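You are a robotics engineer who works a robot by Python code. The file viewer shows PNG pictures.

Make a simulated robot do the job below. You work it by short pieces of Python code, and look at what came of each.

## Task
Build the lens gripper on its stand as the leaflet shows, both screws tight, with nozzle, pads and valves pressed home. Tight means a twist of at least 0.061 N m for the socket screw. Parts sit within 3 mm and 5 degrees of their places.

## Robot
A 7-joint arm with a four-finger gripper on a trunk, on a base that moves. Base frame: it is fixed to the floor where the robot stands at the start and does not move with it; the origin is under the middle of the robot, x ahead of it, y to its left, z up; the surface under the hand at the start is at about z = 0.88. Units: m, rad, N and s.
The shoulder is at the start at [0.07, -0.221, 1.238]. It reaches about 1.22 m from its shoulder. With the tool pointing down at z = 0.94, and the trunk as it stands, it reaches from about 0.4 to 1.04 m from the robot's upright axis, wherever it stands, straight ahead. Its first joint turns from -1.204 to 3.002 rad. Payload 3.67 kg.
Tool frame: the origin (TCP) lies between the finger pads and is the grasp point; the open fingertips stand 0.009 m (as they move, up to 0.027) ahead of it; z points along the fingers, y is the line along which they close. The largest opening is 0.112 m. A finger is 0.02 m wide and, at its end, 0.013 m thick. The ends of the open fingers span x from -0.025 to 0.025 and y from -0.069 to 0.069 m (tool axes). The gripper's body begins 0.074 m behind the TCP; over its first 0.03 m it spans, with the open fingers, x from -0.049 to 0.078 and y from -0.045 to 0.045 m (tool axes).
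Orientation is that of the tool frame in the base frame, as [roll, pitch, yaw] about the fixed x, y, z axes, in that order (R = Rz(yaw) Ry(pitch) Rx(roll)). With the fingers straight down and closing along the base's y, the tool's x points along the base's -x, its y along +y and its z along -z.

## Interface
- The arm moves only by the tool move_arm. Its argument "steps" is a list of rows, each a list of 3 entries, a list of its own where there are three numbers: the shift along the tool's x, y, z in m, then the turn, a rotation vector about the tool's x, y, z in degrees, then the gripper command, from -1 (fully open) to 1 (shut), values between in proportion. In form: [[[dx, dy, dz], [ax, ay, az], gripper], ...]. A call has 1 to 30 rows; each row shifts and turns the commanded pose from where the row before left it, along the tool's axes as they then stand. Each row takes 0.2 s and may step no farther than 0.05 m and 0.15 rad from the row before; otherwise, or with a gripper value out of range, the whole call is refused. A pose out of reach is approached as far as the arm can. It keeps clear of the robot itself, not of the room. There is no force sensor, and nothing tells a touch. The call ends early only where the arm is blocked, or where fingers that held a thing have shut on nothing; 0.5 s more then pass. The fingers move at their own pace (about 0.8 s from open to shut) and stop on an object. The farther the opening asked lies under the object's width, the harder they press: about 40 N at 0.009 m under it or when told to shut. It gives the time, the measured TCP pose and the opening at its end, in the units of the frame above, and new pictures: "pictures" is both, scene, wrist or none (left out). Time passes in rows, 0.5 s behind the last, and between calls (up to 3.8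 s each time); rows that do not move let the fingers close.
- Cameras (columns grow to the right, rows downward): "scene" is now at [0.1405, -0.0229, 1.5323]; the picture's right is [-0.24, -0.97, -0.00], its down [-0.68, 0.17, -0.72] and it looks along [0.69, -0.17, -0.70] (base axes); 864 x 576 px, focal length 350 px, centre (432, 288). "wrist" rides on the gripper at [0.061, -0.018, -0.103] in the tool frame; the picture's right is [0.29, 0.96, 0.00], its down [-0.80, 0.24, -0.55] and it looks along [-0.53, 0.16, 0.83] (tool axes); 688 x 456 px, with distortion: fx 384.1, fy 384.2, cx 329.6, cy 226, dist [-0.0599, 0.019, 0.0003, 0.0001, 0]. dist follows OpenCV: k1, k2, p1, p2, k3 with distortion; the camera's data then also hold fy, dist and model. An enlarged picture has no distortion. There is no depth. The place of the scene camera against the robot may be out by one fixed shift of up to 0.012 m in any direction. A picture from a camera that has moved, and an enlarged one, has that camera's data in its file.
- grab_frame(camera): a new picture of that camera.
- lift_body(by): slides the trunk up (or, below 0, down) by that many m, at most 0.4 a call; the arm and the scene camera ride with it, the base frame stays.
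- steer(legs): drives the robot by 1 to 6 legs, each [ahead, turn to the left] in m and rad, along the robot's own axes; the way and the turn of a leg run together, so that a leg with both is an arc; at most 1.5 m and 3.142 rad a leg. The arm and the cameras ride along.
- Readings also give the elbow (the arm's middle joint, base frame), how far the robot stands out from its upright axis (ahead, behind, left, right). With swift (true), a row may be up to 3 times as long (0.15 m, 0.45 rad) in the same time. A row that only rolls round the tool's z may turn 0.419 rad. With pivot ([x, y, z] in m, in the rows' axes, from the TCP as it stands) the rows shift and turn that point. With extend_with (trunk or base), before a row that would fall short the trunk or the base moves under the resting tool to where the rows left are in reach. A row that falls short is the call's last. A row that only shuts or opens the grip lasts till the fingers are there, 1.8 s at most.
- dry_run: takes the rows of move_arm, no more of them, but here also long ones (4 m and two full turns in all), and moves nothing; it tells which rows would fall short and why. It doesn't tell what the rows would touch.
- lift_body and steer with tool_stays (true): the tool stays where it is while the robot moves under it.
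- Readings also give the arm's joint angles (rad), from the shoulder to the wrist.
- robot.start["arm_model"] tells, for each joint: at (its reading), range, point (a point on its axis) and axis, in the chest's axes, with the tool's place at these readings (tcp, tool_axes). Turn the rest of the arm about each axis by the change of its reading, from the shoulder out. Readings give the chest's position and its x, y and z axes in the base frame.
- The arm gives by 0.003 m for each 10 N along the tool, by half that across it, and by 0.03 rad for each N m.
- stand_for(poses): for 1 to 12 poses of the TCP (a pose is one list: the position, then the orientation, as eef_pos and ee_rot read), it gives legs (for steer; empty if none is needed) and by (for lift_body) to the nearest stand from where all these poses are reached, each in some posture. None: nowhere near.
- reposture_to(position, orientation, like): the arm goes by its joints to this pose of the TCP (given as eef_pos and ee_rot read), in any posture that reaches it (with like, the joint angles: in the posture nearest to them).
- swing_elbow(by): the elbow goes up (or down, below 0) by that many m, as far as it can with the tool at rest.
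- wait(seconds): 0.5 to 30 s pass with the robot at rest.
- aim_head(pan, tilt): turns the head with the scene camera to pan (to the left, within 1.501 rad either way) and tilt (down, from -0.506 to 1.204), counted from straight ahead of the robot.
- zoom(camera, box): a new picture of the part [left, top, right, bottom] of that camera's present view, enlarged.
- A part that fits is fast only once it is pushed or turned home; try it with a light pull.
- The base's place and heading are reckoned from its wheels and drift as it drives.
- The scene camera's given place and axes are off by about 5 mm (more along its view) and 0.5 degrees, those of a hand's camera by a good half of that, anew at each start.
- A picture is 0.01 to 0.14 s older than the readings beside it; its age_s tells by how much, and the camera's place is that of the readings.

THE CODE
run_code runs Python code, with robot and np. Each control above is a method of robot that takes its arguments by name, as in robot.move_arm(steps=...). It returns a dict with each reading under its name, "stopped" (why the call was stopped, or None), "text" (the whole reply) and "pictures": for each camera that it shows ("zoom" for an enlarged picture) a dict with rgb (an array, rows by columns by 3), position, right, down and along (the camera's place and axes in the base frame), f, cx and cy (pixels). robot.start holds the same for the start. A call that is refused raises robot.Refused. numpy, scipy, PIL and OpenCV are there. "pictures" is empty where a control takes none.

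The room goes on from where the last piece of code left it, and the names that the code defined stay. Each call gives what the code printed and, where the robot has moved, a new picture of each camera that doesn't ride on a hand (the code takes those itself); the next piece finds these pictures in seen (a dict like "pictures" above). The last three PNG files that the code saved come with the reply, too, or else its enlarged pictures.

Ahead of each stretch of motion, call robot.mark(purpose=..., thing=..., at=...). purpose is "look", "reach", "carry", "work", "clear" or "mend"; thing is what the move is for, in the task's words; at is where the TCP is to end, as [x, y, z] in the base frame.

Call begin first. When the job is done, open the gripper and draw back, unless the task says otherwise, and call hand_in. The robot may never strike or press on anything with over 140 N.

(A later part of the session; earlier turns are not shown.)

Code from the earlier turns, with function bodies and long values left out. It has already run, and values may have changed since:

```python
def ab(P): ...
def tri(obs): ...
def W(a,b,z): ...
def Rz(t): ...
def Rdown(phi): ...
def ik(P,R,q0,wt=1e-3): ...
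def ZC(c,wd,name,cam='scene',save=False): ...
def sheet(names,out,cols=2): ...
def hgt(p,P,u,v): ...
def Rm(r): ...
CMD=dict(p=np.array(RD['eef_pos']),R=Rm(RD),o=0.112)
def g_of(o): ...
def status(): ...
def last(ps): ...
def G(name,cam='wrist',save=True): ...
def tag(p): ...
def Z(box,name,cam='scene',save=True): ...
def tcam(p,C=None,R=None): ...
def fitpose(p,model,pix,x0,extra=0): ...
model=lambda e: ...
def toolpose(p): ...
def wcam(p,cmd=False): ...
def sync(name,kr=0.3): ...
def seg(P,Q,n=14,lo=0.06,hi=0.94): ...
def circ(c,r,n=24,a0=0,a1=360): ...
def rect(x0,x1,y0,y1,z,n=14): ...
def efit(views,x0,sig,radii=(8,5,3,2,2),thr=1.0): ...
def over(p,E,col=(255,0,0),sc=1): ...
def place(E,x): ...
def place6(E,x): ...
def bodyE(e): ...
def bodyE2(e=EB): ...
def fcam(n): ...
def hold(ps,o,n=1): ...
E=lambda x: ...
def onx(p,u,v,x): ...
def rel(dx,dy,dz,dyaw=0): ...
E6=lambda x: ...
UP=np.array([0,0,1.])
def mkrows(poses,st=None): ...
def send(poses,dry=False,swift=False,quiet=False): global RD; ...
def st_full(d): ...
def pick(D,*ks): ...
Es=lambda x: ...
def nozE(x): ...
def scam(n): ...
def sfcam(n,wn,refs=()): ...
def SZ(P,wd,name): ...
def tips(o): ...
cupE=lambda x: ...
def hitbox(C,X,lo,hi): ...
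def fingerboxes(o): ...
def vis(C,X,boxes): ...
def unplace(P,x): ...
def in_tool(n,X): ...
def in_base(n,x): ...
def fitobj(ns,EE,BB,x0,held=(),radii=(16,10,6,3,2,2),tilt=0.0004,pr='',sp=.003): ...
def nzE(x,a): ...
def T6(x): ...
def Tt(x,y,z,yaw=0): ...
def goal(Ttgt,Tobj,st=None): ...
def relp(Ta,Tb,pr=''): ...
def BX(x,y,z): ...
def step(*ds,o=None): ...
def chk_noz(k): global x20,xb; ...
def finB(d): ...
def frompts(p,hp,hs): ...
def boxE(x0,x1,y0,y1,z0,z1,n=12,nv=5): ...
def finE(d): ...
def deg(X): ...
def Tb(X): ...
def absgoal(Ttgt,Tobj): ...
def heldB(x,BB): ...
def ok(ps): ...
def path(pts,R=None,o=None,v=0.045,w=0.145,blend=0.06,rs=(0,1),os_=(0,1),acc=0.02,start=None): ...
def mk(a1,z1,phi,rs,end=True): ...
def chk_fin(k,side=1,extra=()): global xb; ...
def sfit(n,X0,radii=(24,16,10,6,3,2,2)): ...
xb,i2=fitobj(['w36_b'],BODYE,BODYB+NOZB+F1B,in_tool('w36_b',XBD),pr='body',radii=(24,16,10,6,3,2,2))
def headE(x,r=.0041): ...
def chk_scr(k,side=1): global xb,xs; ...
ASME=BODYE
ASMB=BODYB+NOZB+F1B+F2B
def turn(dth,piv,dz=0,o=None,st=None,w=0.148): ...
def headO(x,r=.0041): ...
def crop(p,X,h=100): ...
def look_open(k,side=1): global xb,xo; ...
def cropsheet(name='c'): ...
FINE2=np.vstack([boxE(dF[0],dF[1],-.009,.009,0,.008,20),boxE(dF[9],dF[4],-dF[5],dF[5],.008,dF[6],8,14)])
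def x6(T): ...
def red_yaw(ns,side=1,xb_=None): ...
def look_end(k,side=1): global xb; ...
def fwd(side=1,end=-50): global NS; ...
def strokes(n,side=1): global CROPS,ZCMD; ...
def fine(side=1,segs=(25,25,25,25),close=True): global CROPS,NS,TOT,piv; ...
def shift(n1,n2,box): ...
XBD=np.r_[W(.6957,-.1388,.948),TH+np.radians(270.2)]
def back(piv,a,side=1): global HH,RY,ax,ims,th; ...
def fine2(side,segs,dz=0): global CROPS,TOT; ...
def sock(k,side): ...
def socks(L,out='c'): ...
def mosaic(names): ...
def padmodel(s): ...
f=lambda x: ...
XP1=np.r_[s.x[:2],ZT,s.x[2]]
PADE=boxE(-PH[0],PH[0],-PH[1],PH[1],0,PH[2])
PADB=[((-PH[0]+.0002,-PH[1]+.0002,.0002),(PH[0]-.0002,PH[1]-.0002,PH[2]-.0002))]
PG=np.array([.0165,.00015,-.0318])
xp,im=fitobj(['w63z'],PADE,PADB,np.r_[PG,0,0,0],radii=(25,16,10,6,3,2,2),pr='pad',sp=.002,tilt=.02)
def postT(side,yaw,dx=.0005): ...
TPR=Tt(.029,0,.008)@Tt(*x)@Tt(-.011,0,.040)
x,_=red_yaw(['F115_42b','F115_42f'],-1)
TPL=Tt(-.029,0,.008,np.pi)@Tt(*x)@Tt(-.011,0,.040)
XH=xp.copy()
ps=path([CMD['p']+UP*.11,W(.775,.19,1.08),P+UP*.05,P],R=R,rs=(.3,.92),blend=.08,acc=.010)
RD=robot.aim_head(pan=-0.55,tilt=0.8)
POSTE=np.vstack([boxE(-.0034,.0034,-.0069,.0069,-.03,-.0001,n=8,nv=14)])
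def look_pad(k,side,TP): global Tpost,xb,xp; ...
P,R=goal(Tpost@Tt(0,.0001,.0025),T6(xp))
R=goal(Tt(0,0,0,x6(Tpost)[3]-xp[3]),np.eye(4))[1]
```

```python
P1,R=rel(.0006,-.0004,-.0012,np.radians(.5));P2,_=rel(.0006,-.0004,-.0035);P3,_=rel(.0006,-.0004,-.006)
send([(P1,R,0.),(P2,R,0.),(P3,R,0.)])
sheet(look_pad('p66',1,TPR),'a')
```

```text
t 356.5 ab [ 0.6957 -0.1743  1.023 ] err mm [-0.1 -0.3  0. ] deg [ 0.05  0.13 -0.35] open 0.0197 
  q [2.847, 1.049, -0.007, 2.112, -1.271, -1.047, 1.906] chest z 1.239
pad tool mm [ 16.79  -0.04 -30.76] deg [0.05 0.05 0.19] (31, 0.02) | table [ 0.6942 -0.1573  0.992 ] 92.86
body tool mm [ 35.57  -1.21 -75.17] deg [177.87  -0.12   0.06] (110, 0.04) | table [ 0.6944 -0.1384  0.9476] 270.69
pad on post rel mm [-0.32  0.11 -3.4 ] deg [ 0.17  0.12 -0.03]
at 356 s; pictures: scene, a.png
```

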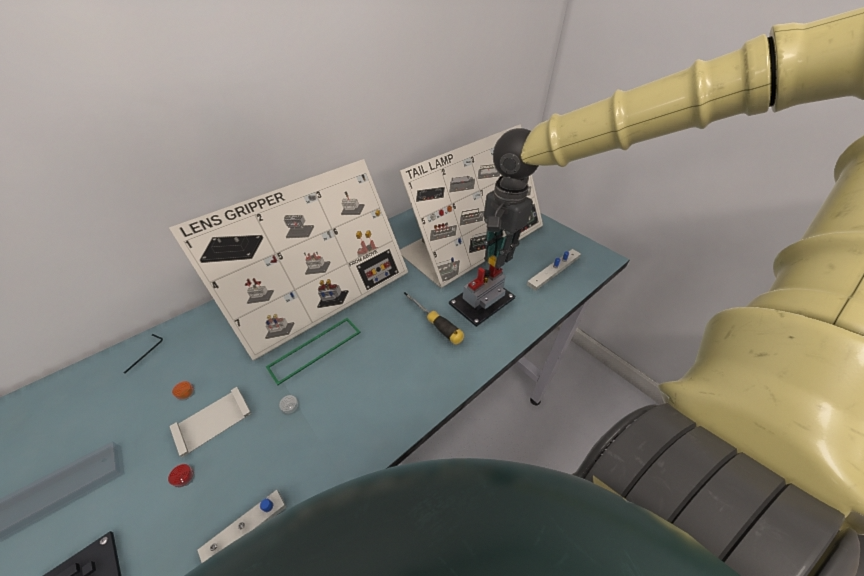

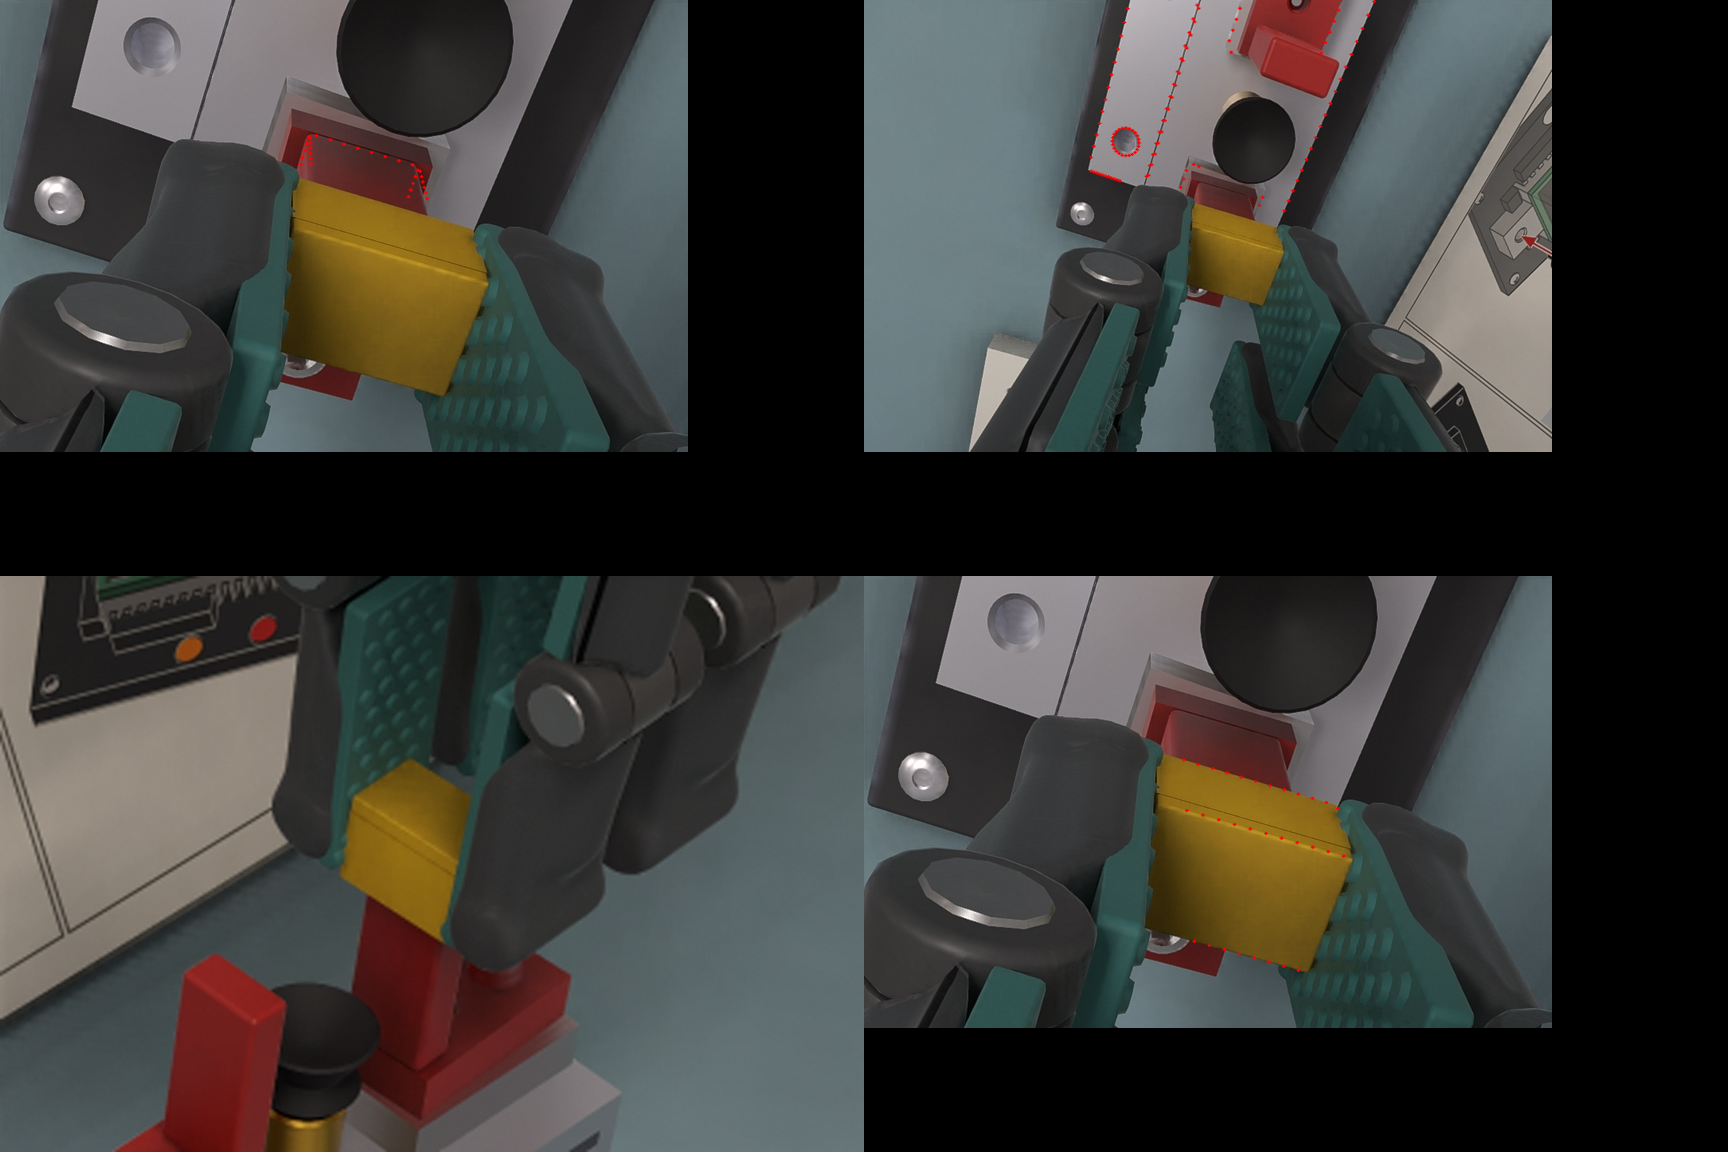

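```python
robot.mark(purpose='work',thing='first yellow pad',at=list(map(float,CMD['p']-UP*.0096)))
P0=CMD['p'].copy()
send([(P0-UP*d/1000,CMD['R'],0.) for d in(3,6,9,11.5,13.5)])
sheet(look_pad('p67',1,TPR),'a')
```

```text
t 357.7 ab [ 0.6957 -0.1749  1.0148] err mm [-0.2 -0.8  5.3] deg [-0.07  0.06 -0.24] open 0.0197 
  q [2.826, 1.045, -0.007, 2.11, -1.279, -1.028, 1.906] chest z 1.2395
pad tool mm [ 16.85   0.09 -30.55] deg [0.12 0.11 0.23] (31, 0.07) | table [ 0.6951 -0.1576  0.9838] 93.1
body tool mm [ 35.6   -1.07 -65.89] deg [177.84  -0.02  -0.05] (114, 0.07) | table [ 0.6953 -0.1388  0.9485] 270.82
pad on post rel mm [ -0.21   0.05 -12.43] deg [0.12 0.28 0.07]
at 358 s; pictures: scene, a.png
```

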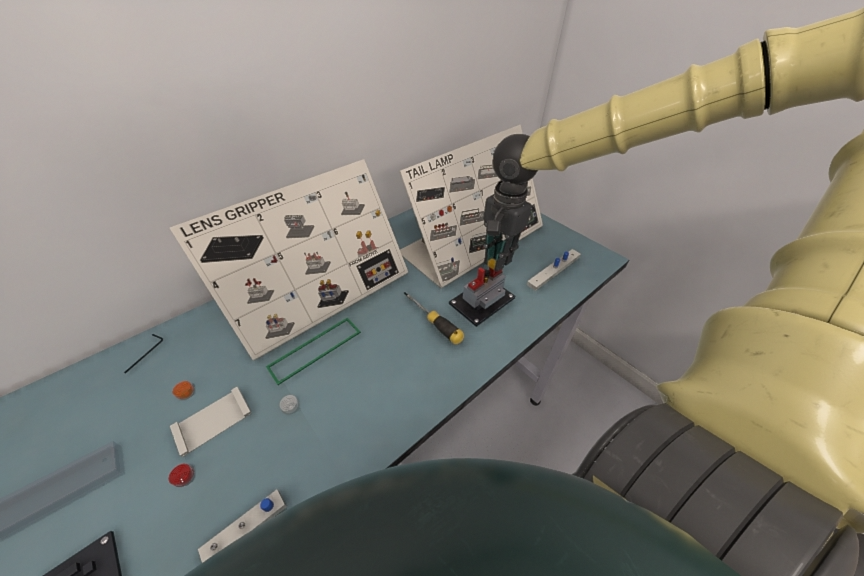

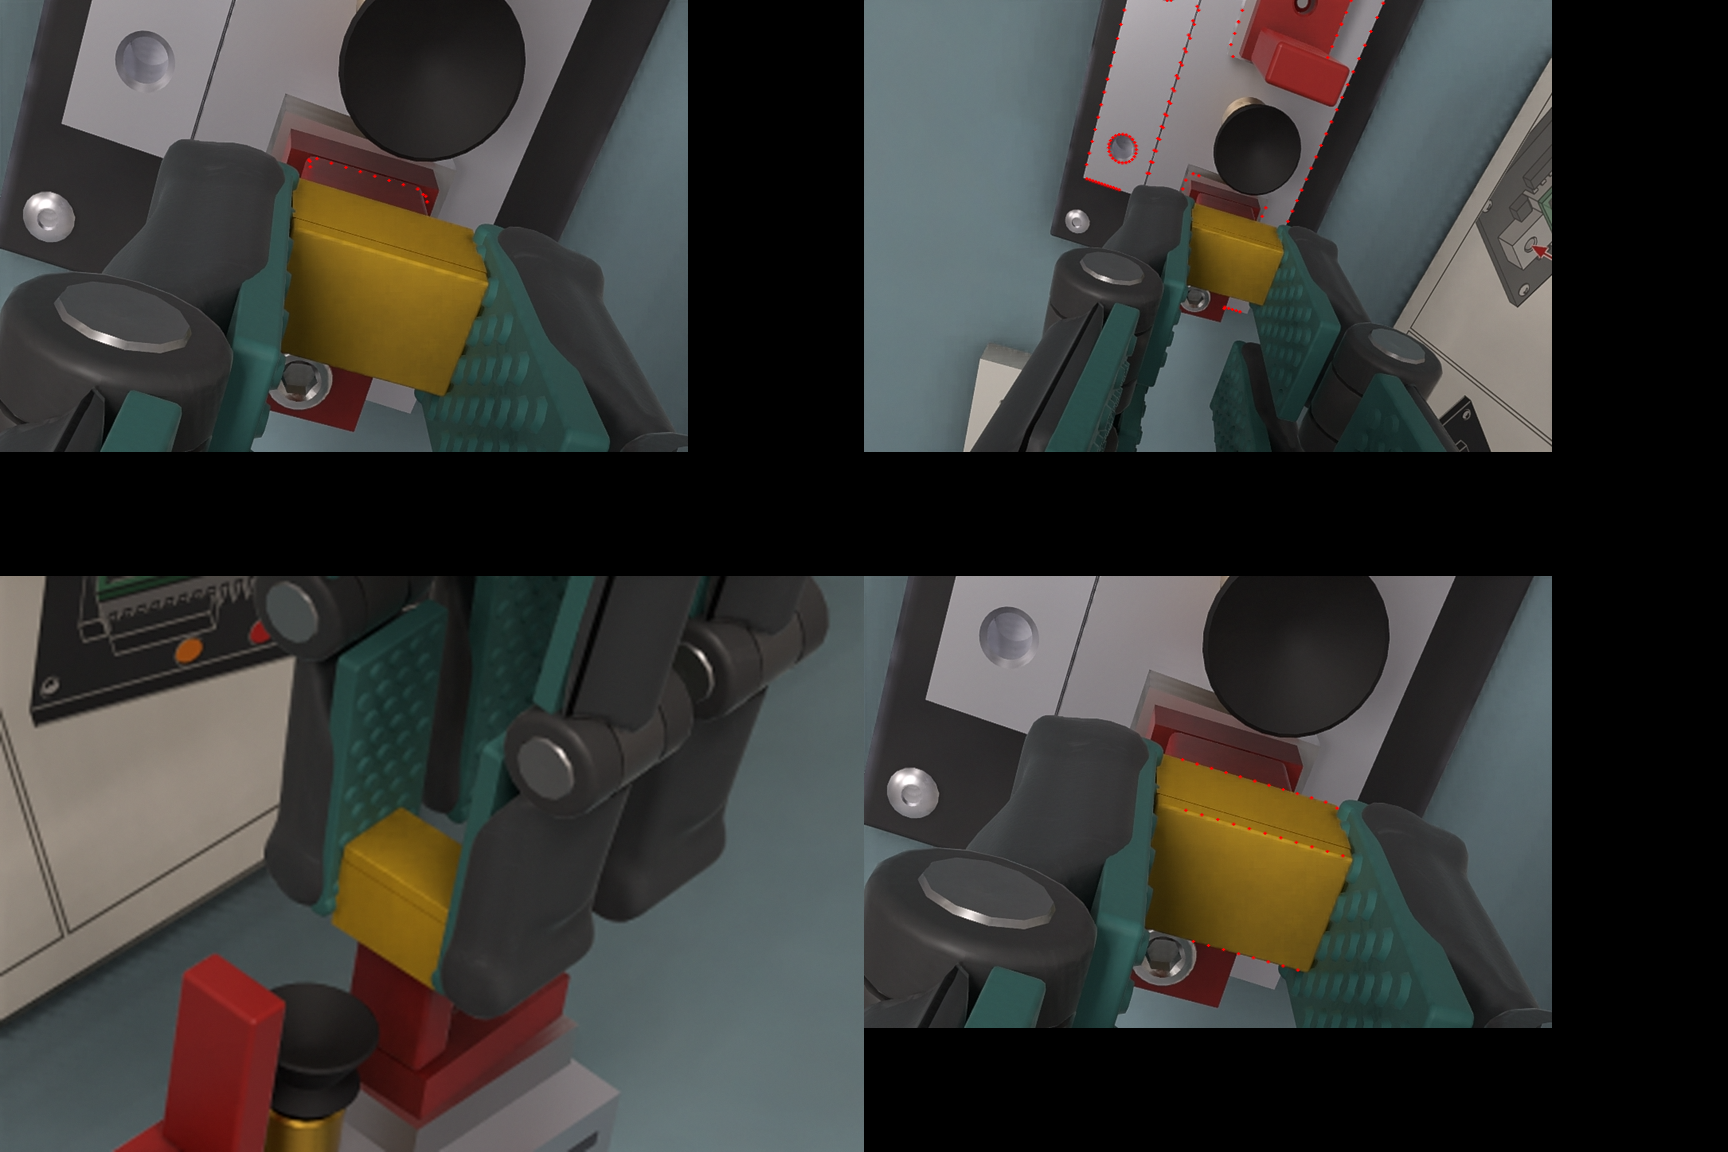

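```python
send([(P0-UP*d/1000,CMD['R'],0.) for d in(15.5,17,18.5)])
sheet(look_pad('p68',1,TPR),'a')
```

```text
t 358.8 ab [ 0.6956 -0.1749  1.0147] err mm [-0.3 -0.9 10.2] deg [ 0.06 -0.17 -0.29] open 0.0197 
  q [2.826, 1.045, -0.01, 2.108, -1.276, -1.025, 1.901] chest z 1.2388
pad tool mm [ 16.78   0.07 -30.74] deg [0.1  0.08 0.29] (31, 0.02) | table [ 0.6955 -0.1578  0.9846] 93.0
body tool mm [ 35.53  -1.1  -66.09] deg [177.79   0.2    0.17] (115, 0.03) | table [ 0.6959 -0.1389  0.9493] 270.69
pad on post rel mm [ -0.35   0.2  -12.49] deg [-0.12  0.12  0.1 ]
at 359 s; pictures: scene, a.png
```

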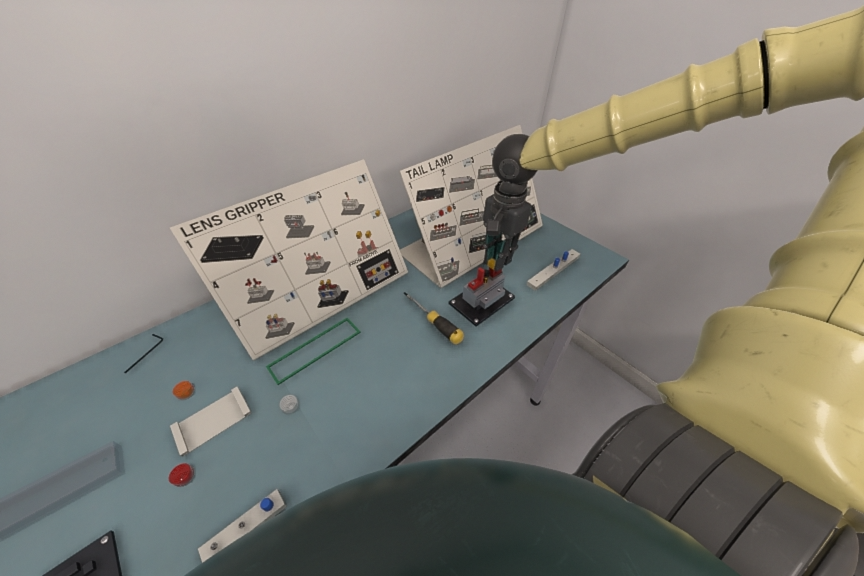

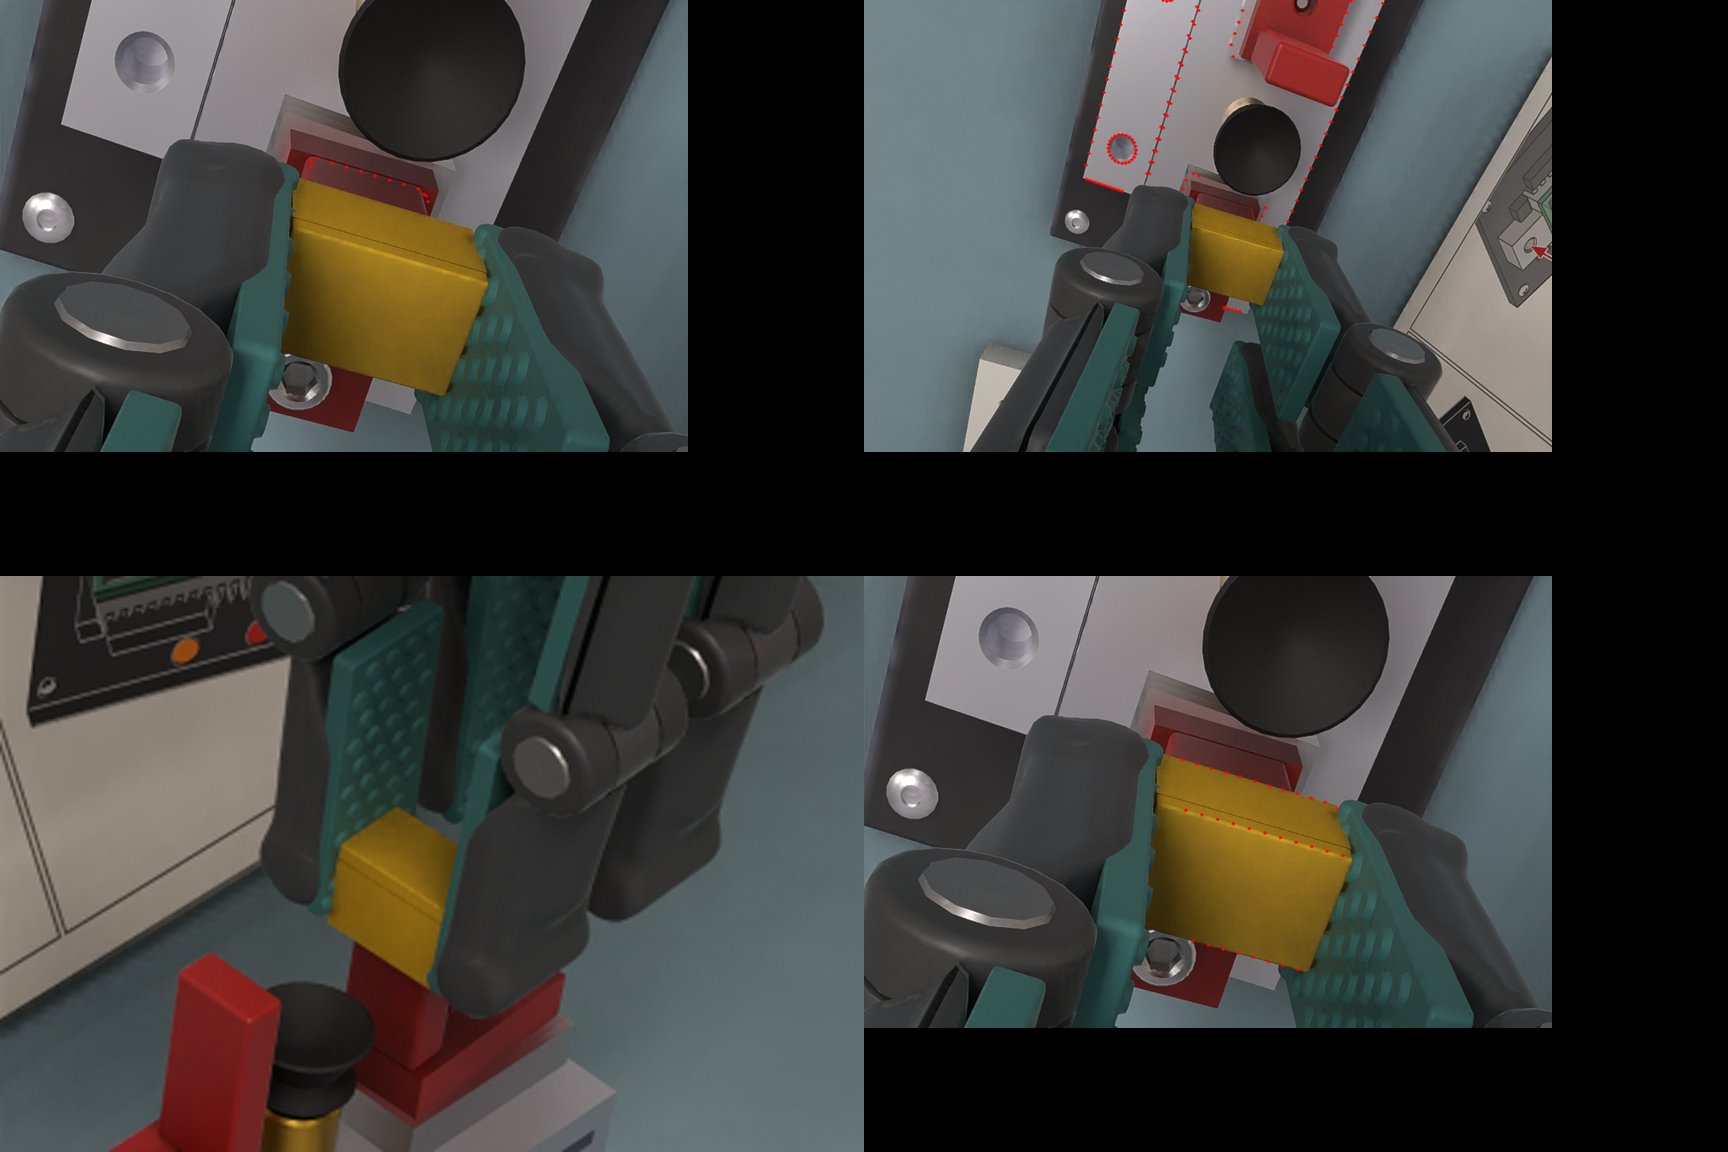

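```python
send([(P0-UP*d/1000,CMD['R'],0.) for d in(14,10,7.5,6.0)])
ims=look_pad('p69',1,TPR)
x_,_=fitobj(['p69b'],ASME,ASMB,xb,held=heldB(xp,PADB),tilt=.02,radii=(6,3,2,2));relp(T6(x_)@TPR@Tt(0,0,0,np.pi),T6(xp),'free tilt')
sheet(ims,'a')
```

```text
t 359.9 ab [ 0.6949 -0.1749  1.0148] err mm [-1.  -0.8 -2.2] deg [-0.17 -0.12 -0.29] open 0.0197 
  q [2.834, 1.045, -0.012, 2.115, -1.283, -1.03, 1.911] chest z 1.2385
pad tool mm [ 16.79   0.09 -30.67] deg [0.1  0.1  0.34] (31, 0.04) | table [ 0.6944 -0.1581  0.9845] 93.01
body tool mm [ 35.36  -1.14 -66.07] deg [177.9    0.09  -0.17] (113, 0.21) | table [ 0.6948 -0.1396  0.9491] 270.82
pad on post rel mm [  0.04   0.2  -12.33] deg [ 0.02  0.51 -0.01]
 tool mm [ 35.78  -0.62 -64.38] deg [177.87  -1.21   0.13] (111, 0.25) | table [ 0.6942 -0.1392  0.9508] 270.78
free tilt rel mm [ -0.56  -1.09 -14.1 ] deg [1.31 0.21 0.03]
at 360 s; pictures: scene, a.png
```

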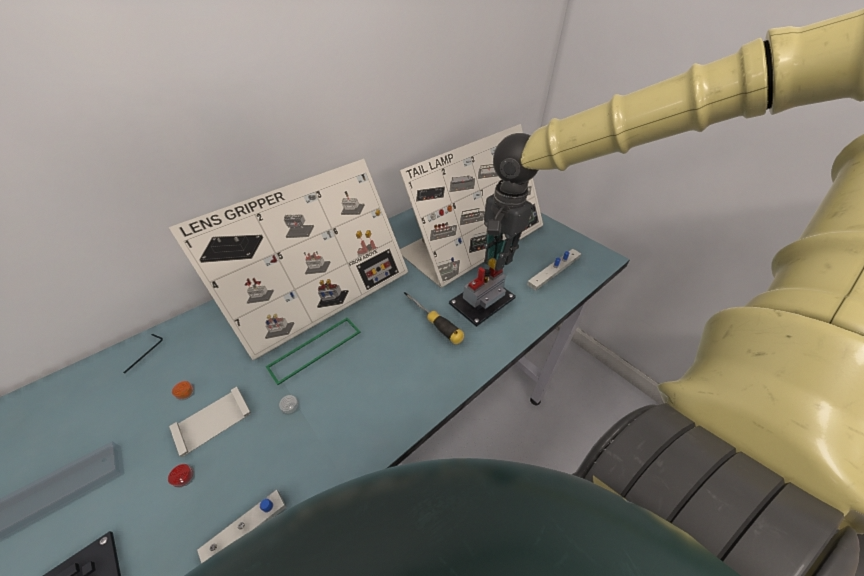

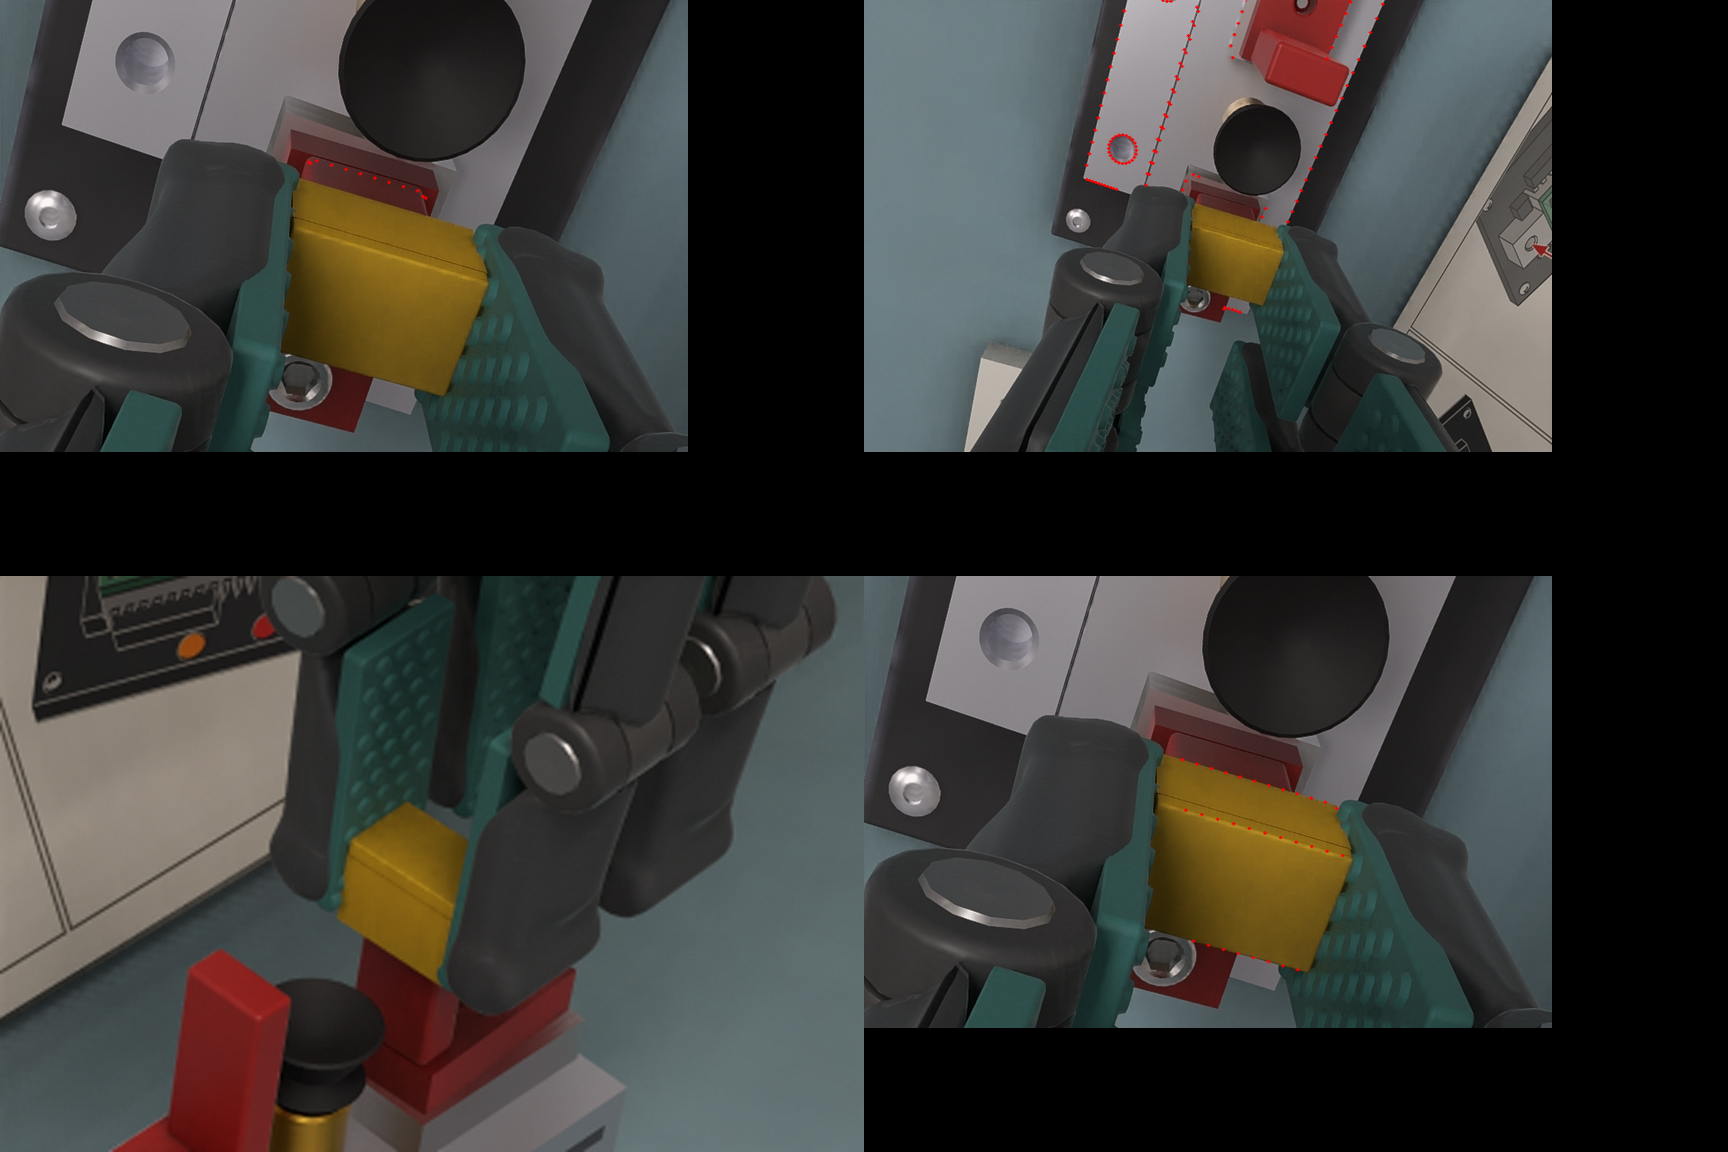

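```python
send([(P0-UP*d/1000,CMD['R'],0.) for d in(4.7,)])
ims=look_pad('p70',1,TPR)
sheet(ims,'a')
print(robot.start['arm_model'])
```

```text
t 360.5 ab [ 0.6957 -0.1745  1.0163] err mm [-0.2 -0.5 -2. ] deg [-0.07  0.12 -0.29] open 0.0197 
  q [2.833, 1.042, -0.009, 2.112, -1.276, -1.033, 1.906] chest z 1.2386
pad tool mm [ 16.77   0.07 -30.75] deg [0.08 0.07 0.33] (31, 0.04) | table [ 0.6949 -0.158   0.9862] 92.99
body tool mm [ 35.45  -1.   -65.77] deg [177.87  -0.11  -0.05] (113, 0.07) | table [ 0.6949 -0.1393  0.9512] 270.78
pad on post rel mm [ -0.13  -0.06 -12.75] deg [0.18 0.38 0.  ]
{'at': [2.80928, 0.05428, -0.38642, 2.02982, 0.10681, -0.78627, -0.4585], 'range': [[-1.15192, 2.96706], [-0.40143, 2.56563], [-2.56563, 2.56563], [0.03491, 2.51327], [-2.86234, 2.86234], [-2.00713, 2.00713], [-3.00197, 3.00197]], 'point': [[0.0698, -0.1357, 0.0001], [0.0698, -0.221, 0.0002], [0.1206, -0.2294, 0.1474], [0.2709, -0.2628, 0.4793], [0.3931, -0.3188, 0.3965], [0.6003, -0.4212, 0.166], [0.6003, -0.4212, 0.111]], 'axis': [[0.0, -1.0, 0.0004], [0.9454, -0.0001, -0.3261], [0.3256, -0.0539, 0.944], [0.3726, 0.9249, -0.0757], [0.6347, -0.3135, -0.7063], [-0.4427, -0.8967, 0.0002], [0.0002, -0.0003, -1.0]], 'slides': [False, False, False, False, False, False, False], 'tcp': [0.6004, -0.4212, -0.0555], 'tool_axes': [[-1.0, 0.0, -0.0002], [0.0, 1.0, -0.0003], [0.0002, -0.0003, -1.0]]}
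at 360 s; pictures: scene, a.png
```

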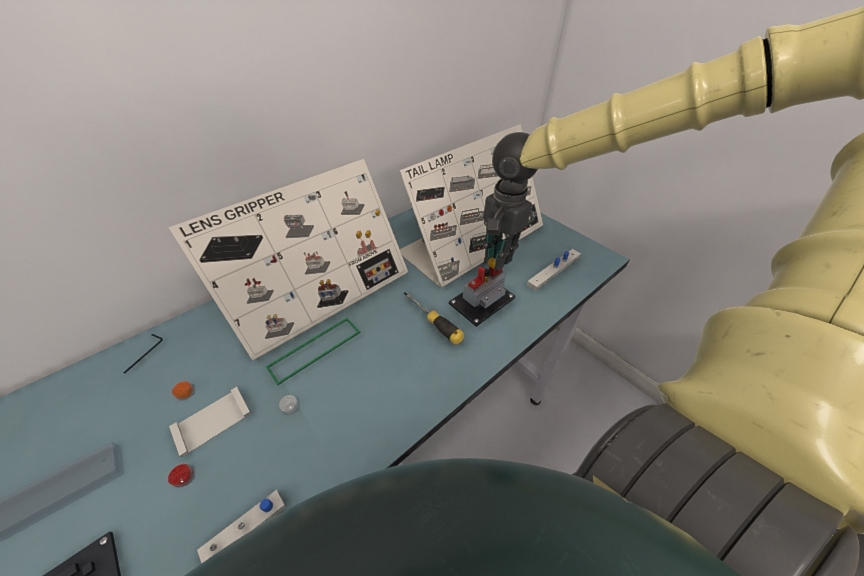

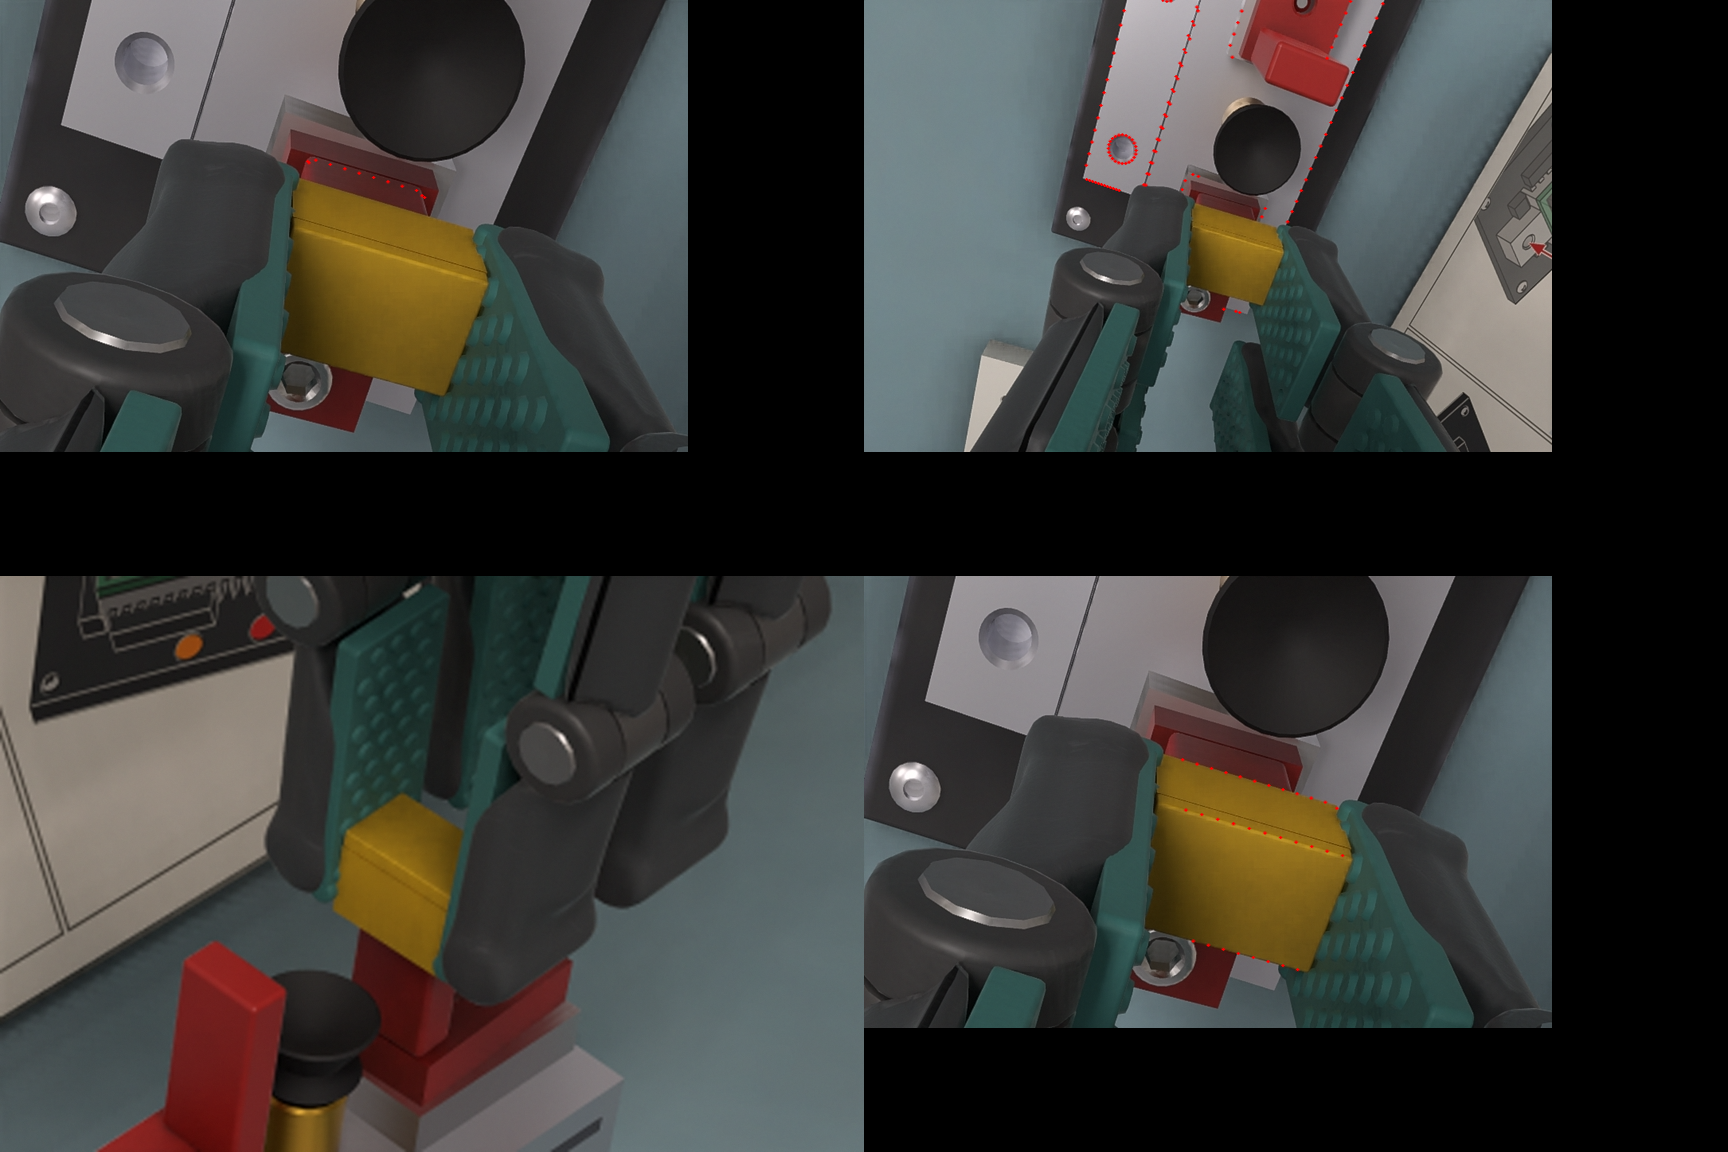

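```python
ps0=[(P0-UP*d/1000,CMD['R'],0.) for d in(7,9)];ps0=hold(ps0,.032,2)
Pl=W(.995,-.26,1.215)
ps=ps0+path([P0+UP*.08,W(.80,-.205,1.215),Pl],R=Rdown(165),rs=(.2,1),start=last(ps0),blend=.07,acc=.006,v=.035)
print(len(ps),ok(ps))
robot.mark(purpose='look',thing='second yellow pad',at=list(map(float,Pl)))
send(ps)
G('w71');SZ(XBD[:3]+UP*.01,80,'s71');sheet(['w71','s71'],'a')
```

```text
26 every row is in reach
t 366.2 ab [ 0.9944 -0.2619  1.2147] err mm [-0.6 -1.9 -0.3] deg [-0.03  0.01 -0.1 ] open 0.0329 
  q [2.292, 0.733, 0.607, 1.154, -0.927, -1.436, 0.229] chest z 1.2385
at 366 s; pictures: scene, w71.png, a.png
```

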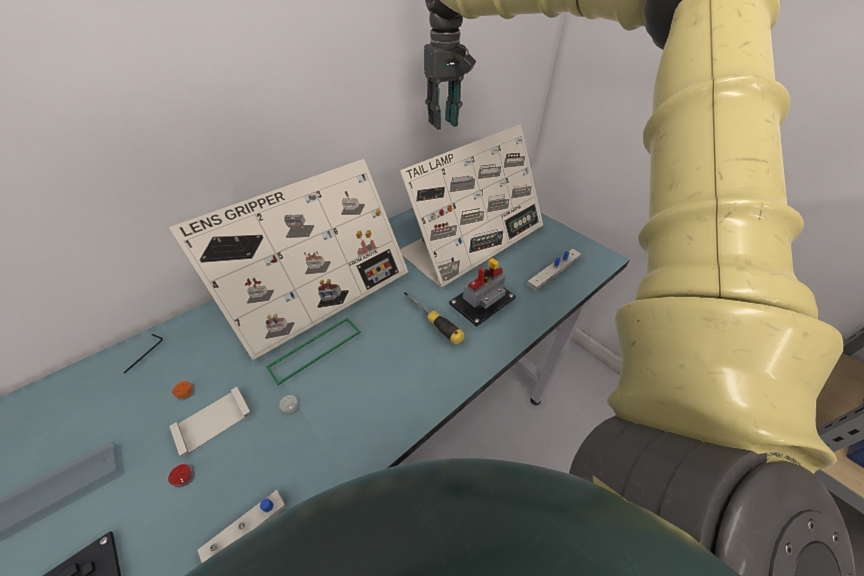

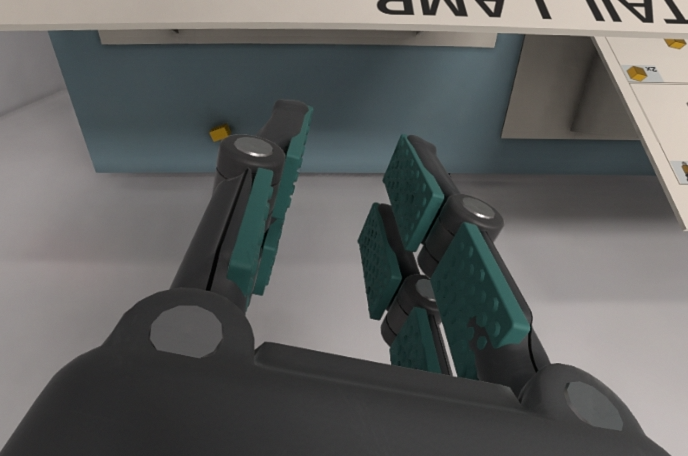

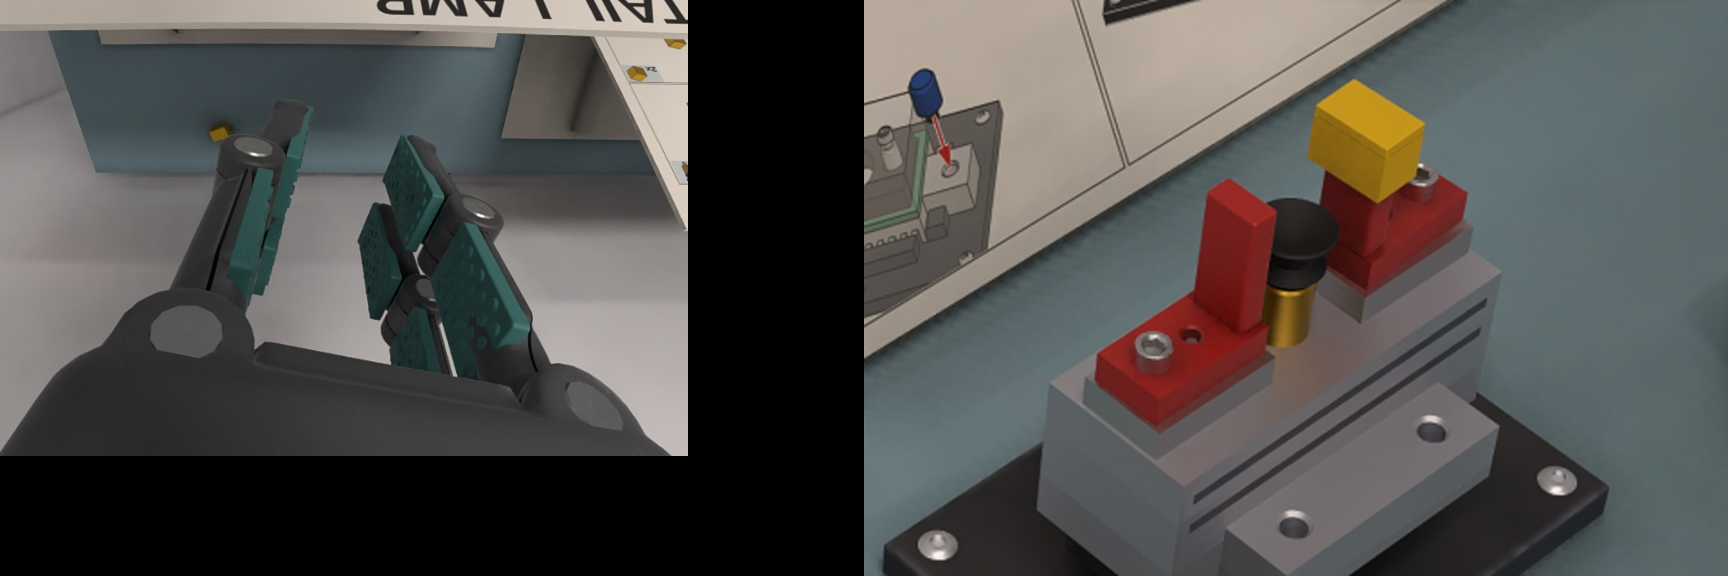

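```python
ZC((220,133),60,'w71p','wrist');ZC((130,110),240,'w71a','wrist');ZC((560,110),250,'w71b','wrist')
ZC((520,130),50,'s71r','scene');ZC((405,172),50,'s71l','scene');ZC((447,66),190,'s71h','scene')
sheet(['w71p','w71a','w71b'],'a');sheet(['s71r','s71l','s71h'],'b')
print(RD['text'])
```

```text
clock: 366.2
eef_pos: [0.8921, -0.5114, 1.2147]
ee_rot: [-3.141, 0.0, 2.615]
opening: 0.0329
joint angles: [2.292, 0.733, 0.607, 1.154, -0.927, -1.436, 0.229]
elbow: [0.4437, -0.3416, 1.48]
joints allow a turn about the tool's z of: [3.665, -3.316]
trunk travel left (down, up): [-0.686, 0.154]
robot x, y, heading: [0.3164, 0.3236, -0.422]
stands out: [0.92, 0.28, 0.3, 0.649]
chest position: [0.313, 0.3233, 1.2385]
chest axes: [[0.9138, -0.4061, -0.0003], [0.4061, 0.9138, 0.0006], [0.0, -0.0007, 1.0]]
head pan, tilt: [-0.552, 0.801]
at 366 s; pictures: a.png, b.png
```

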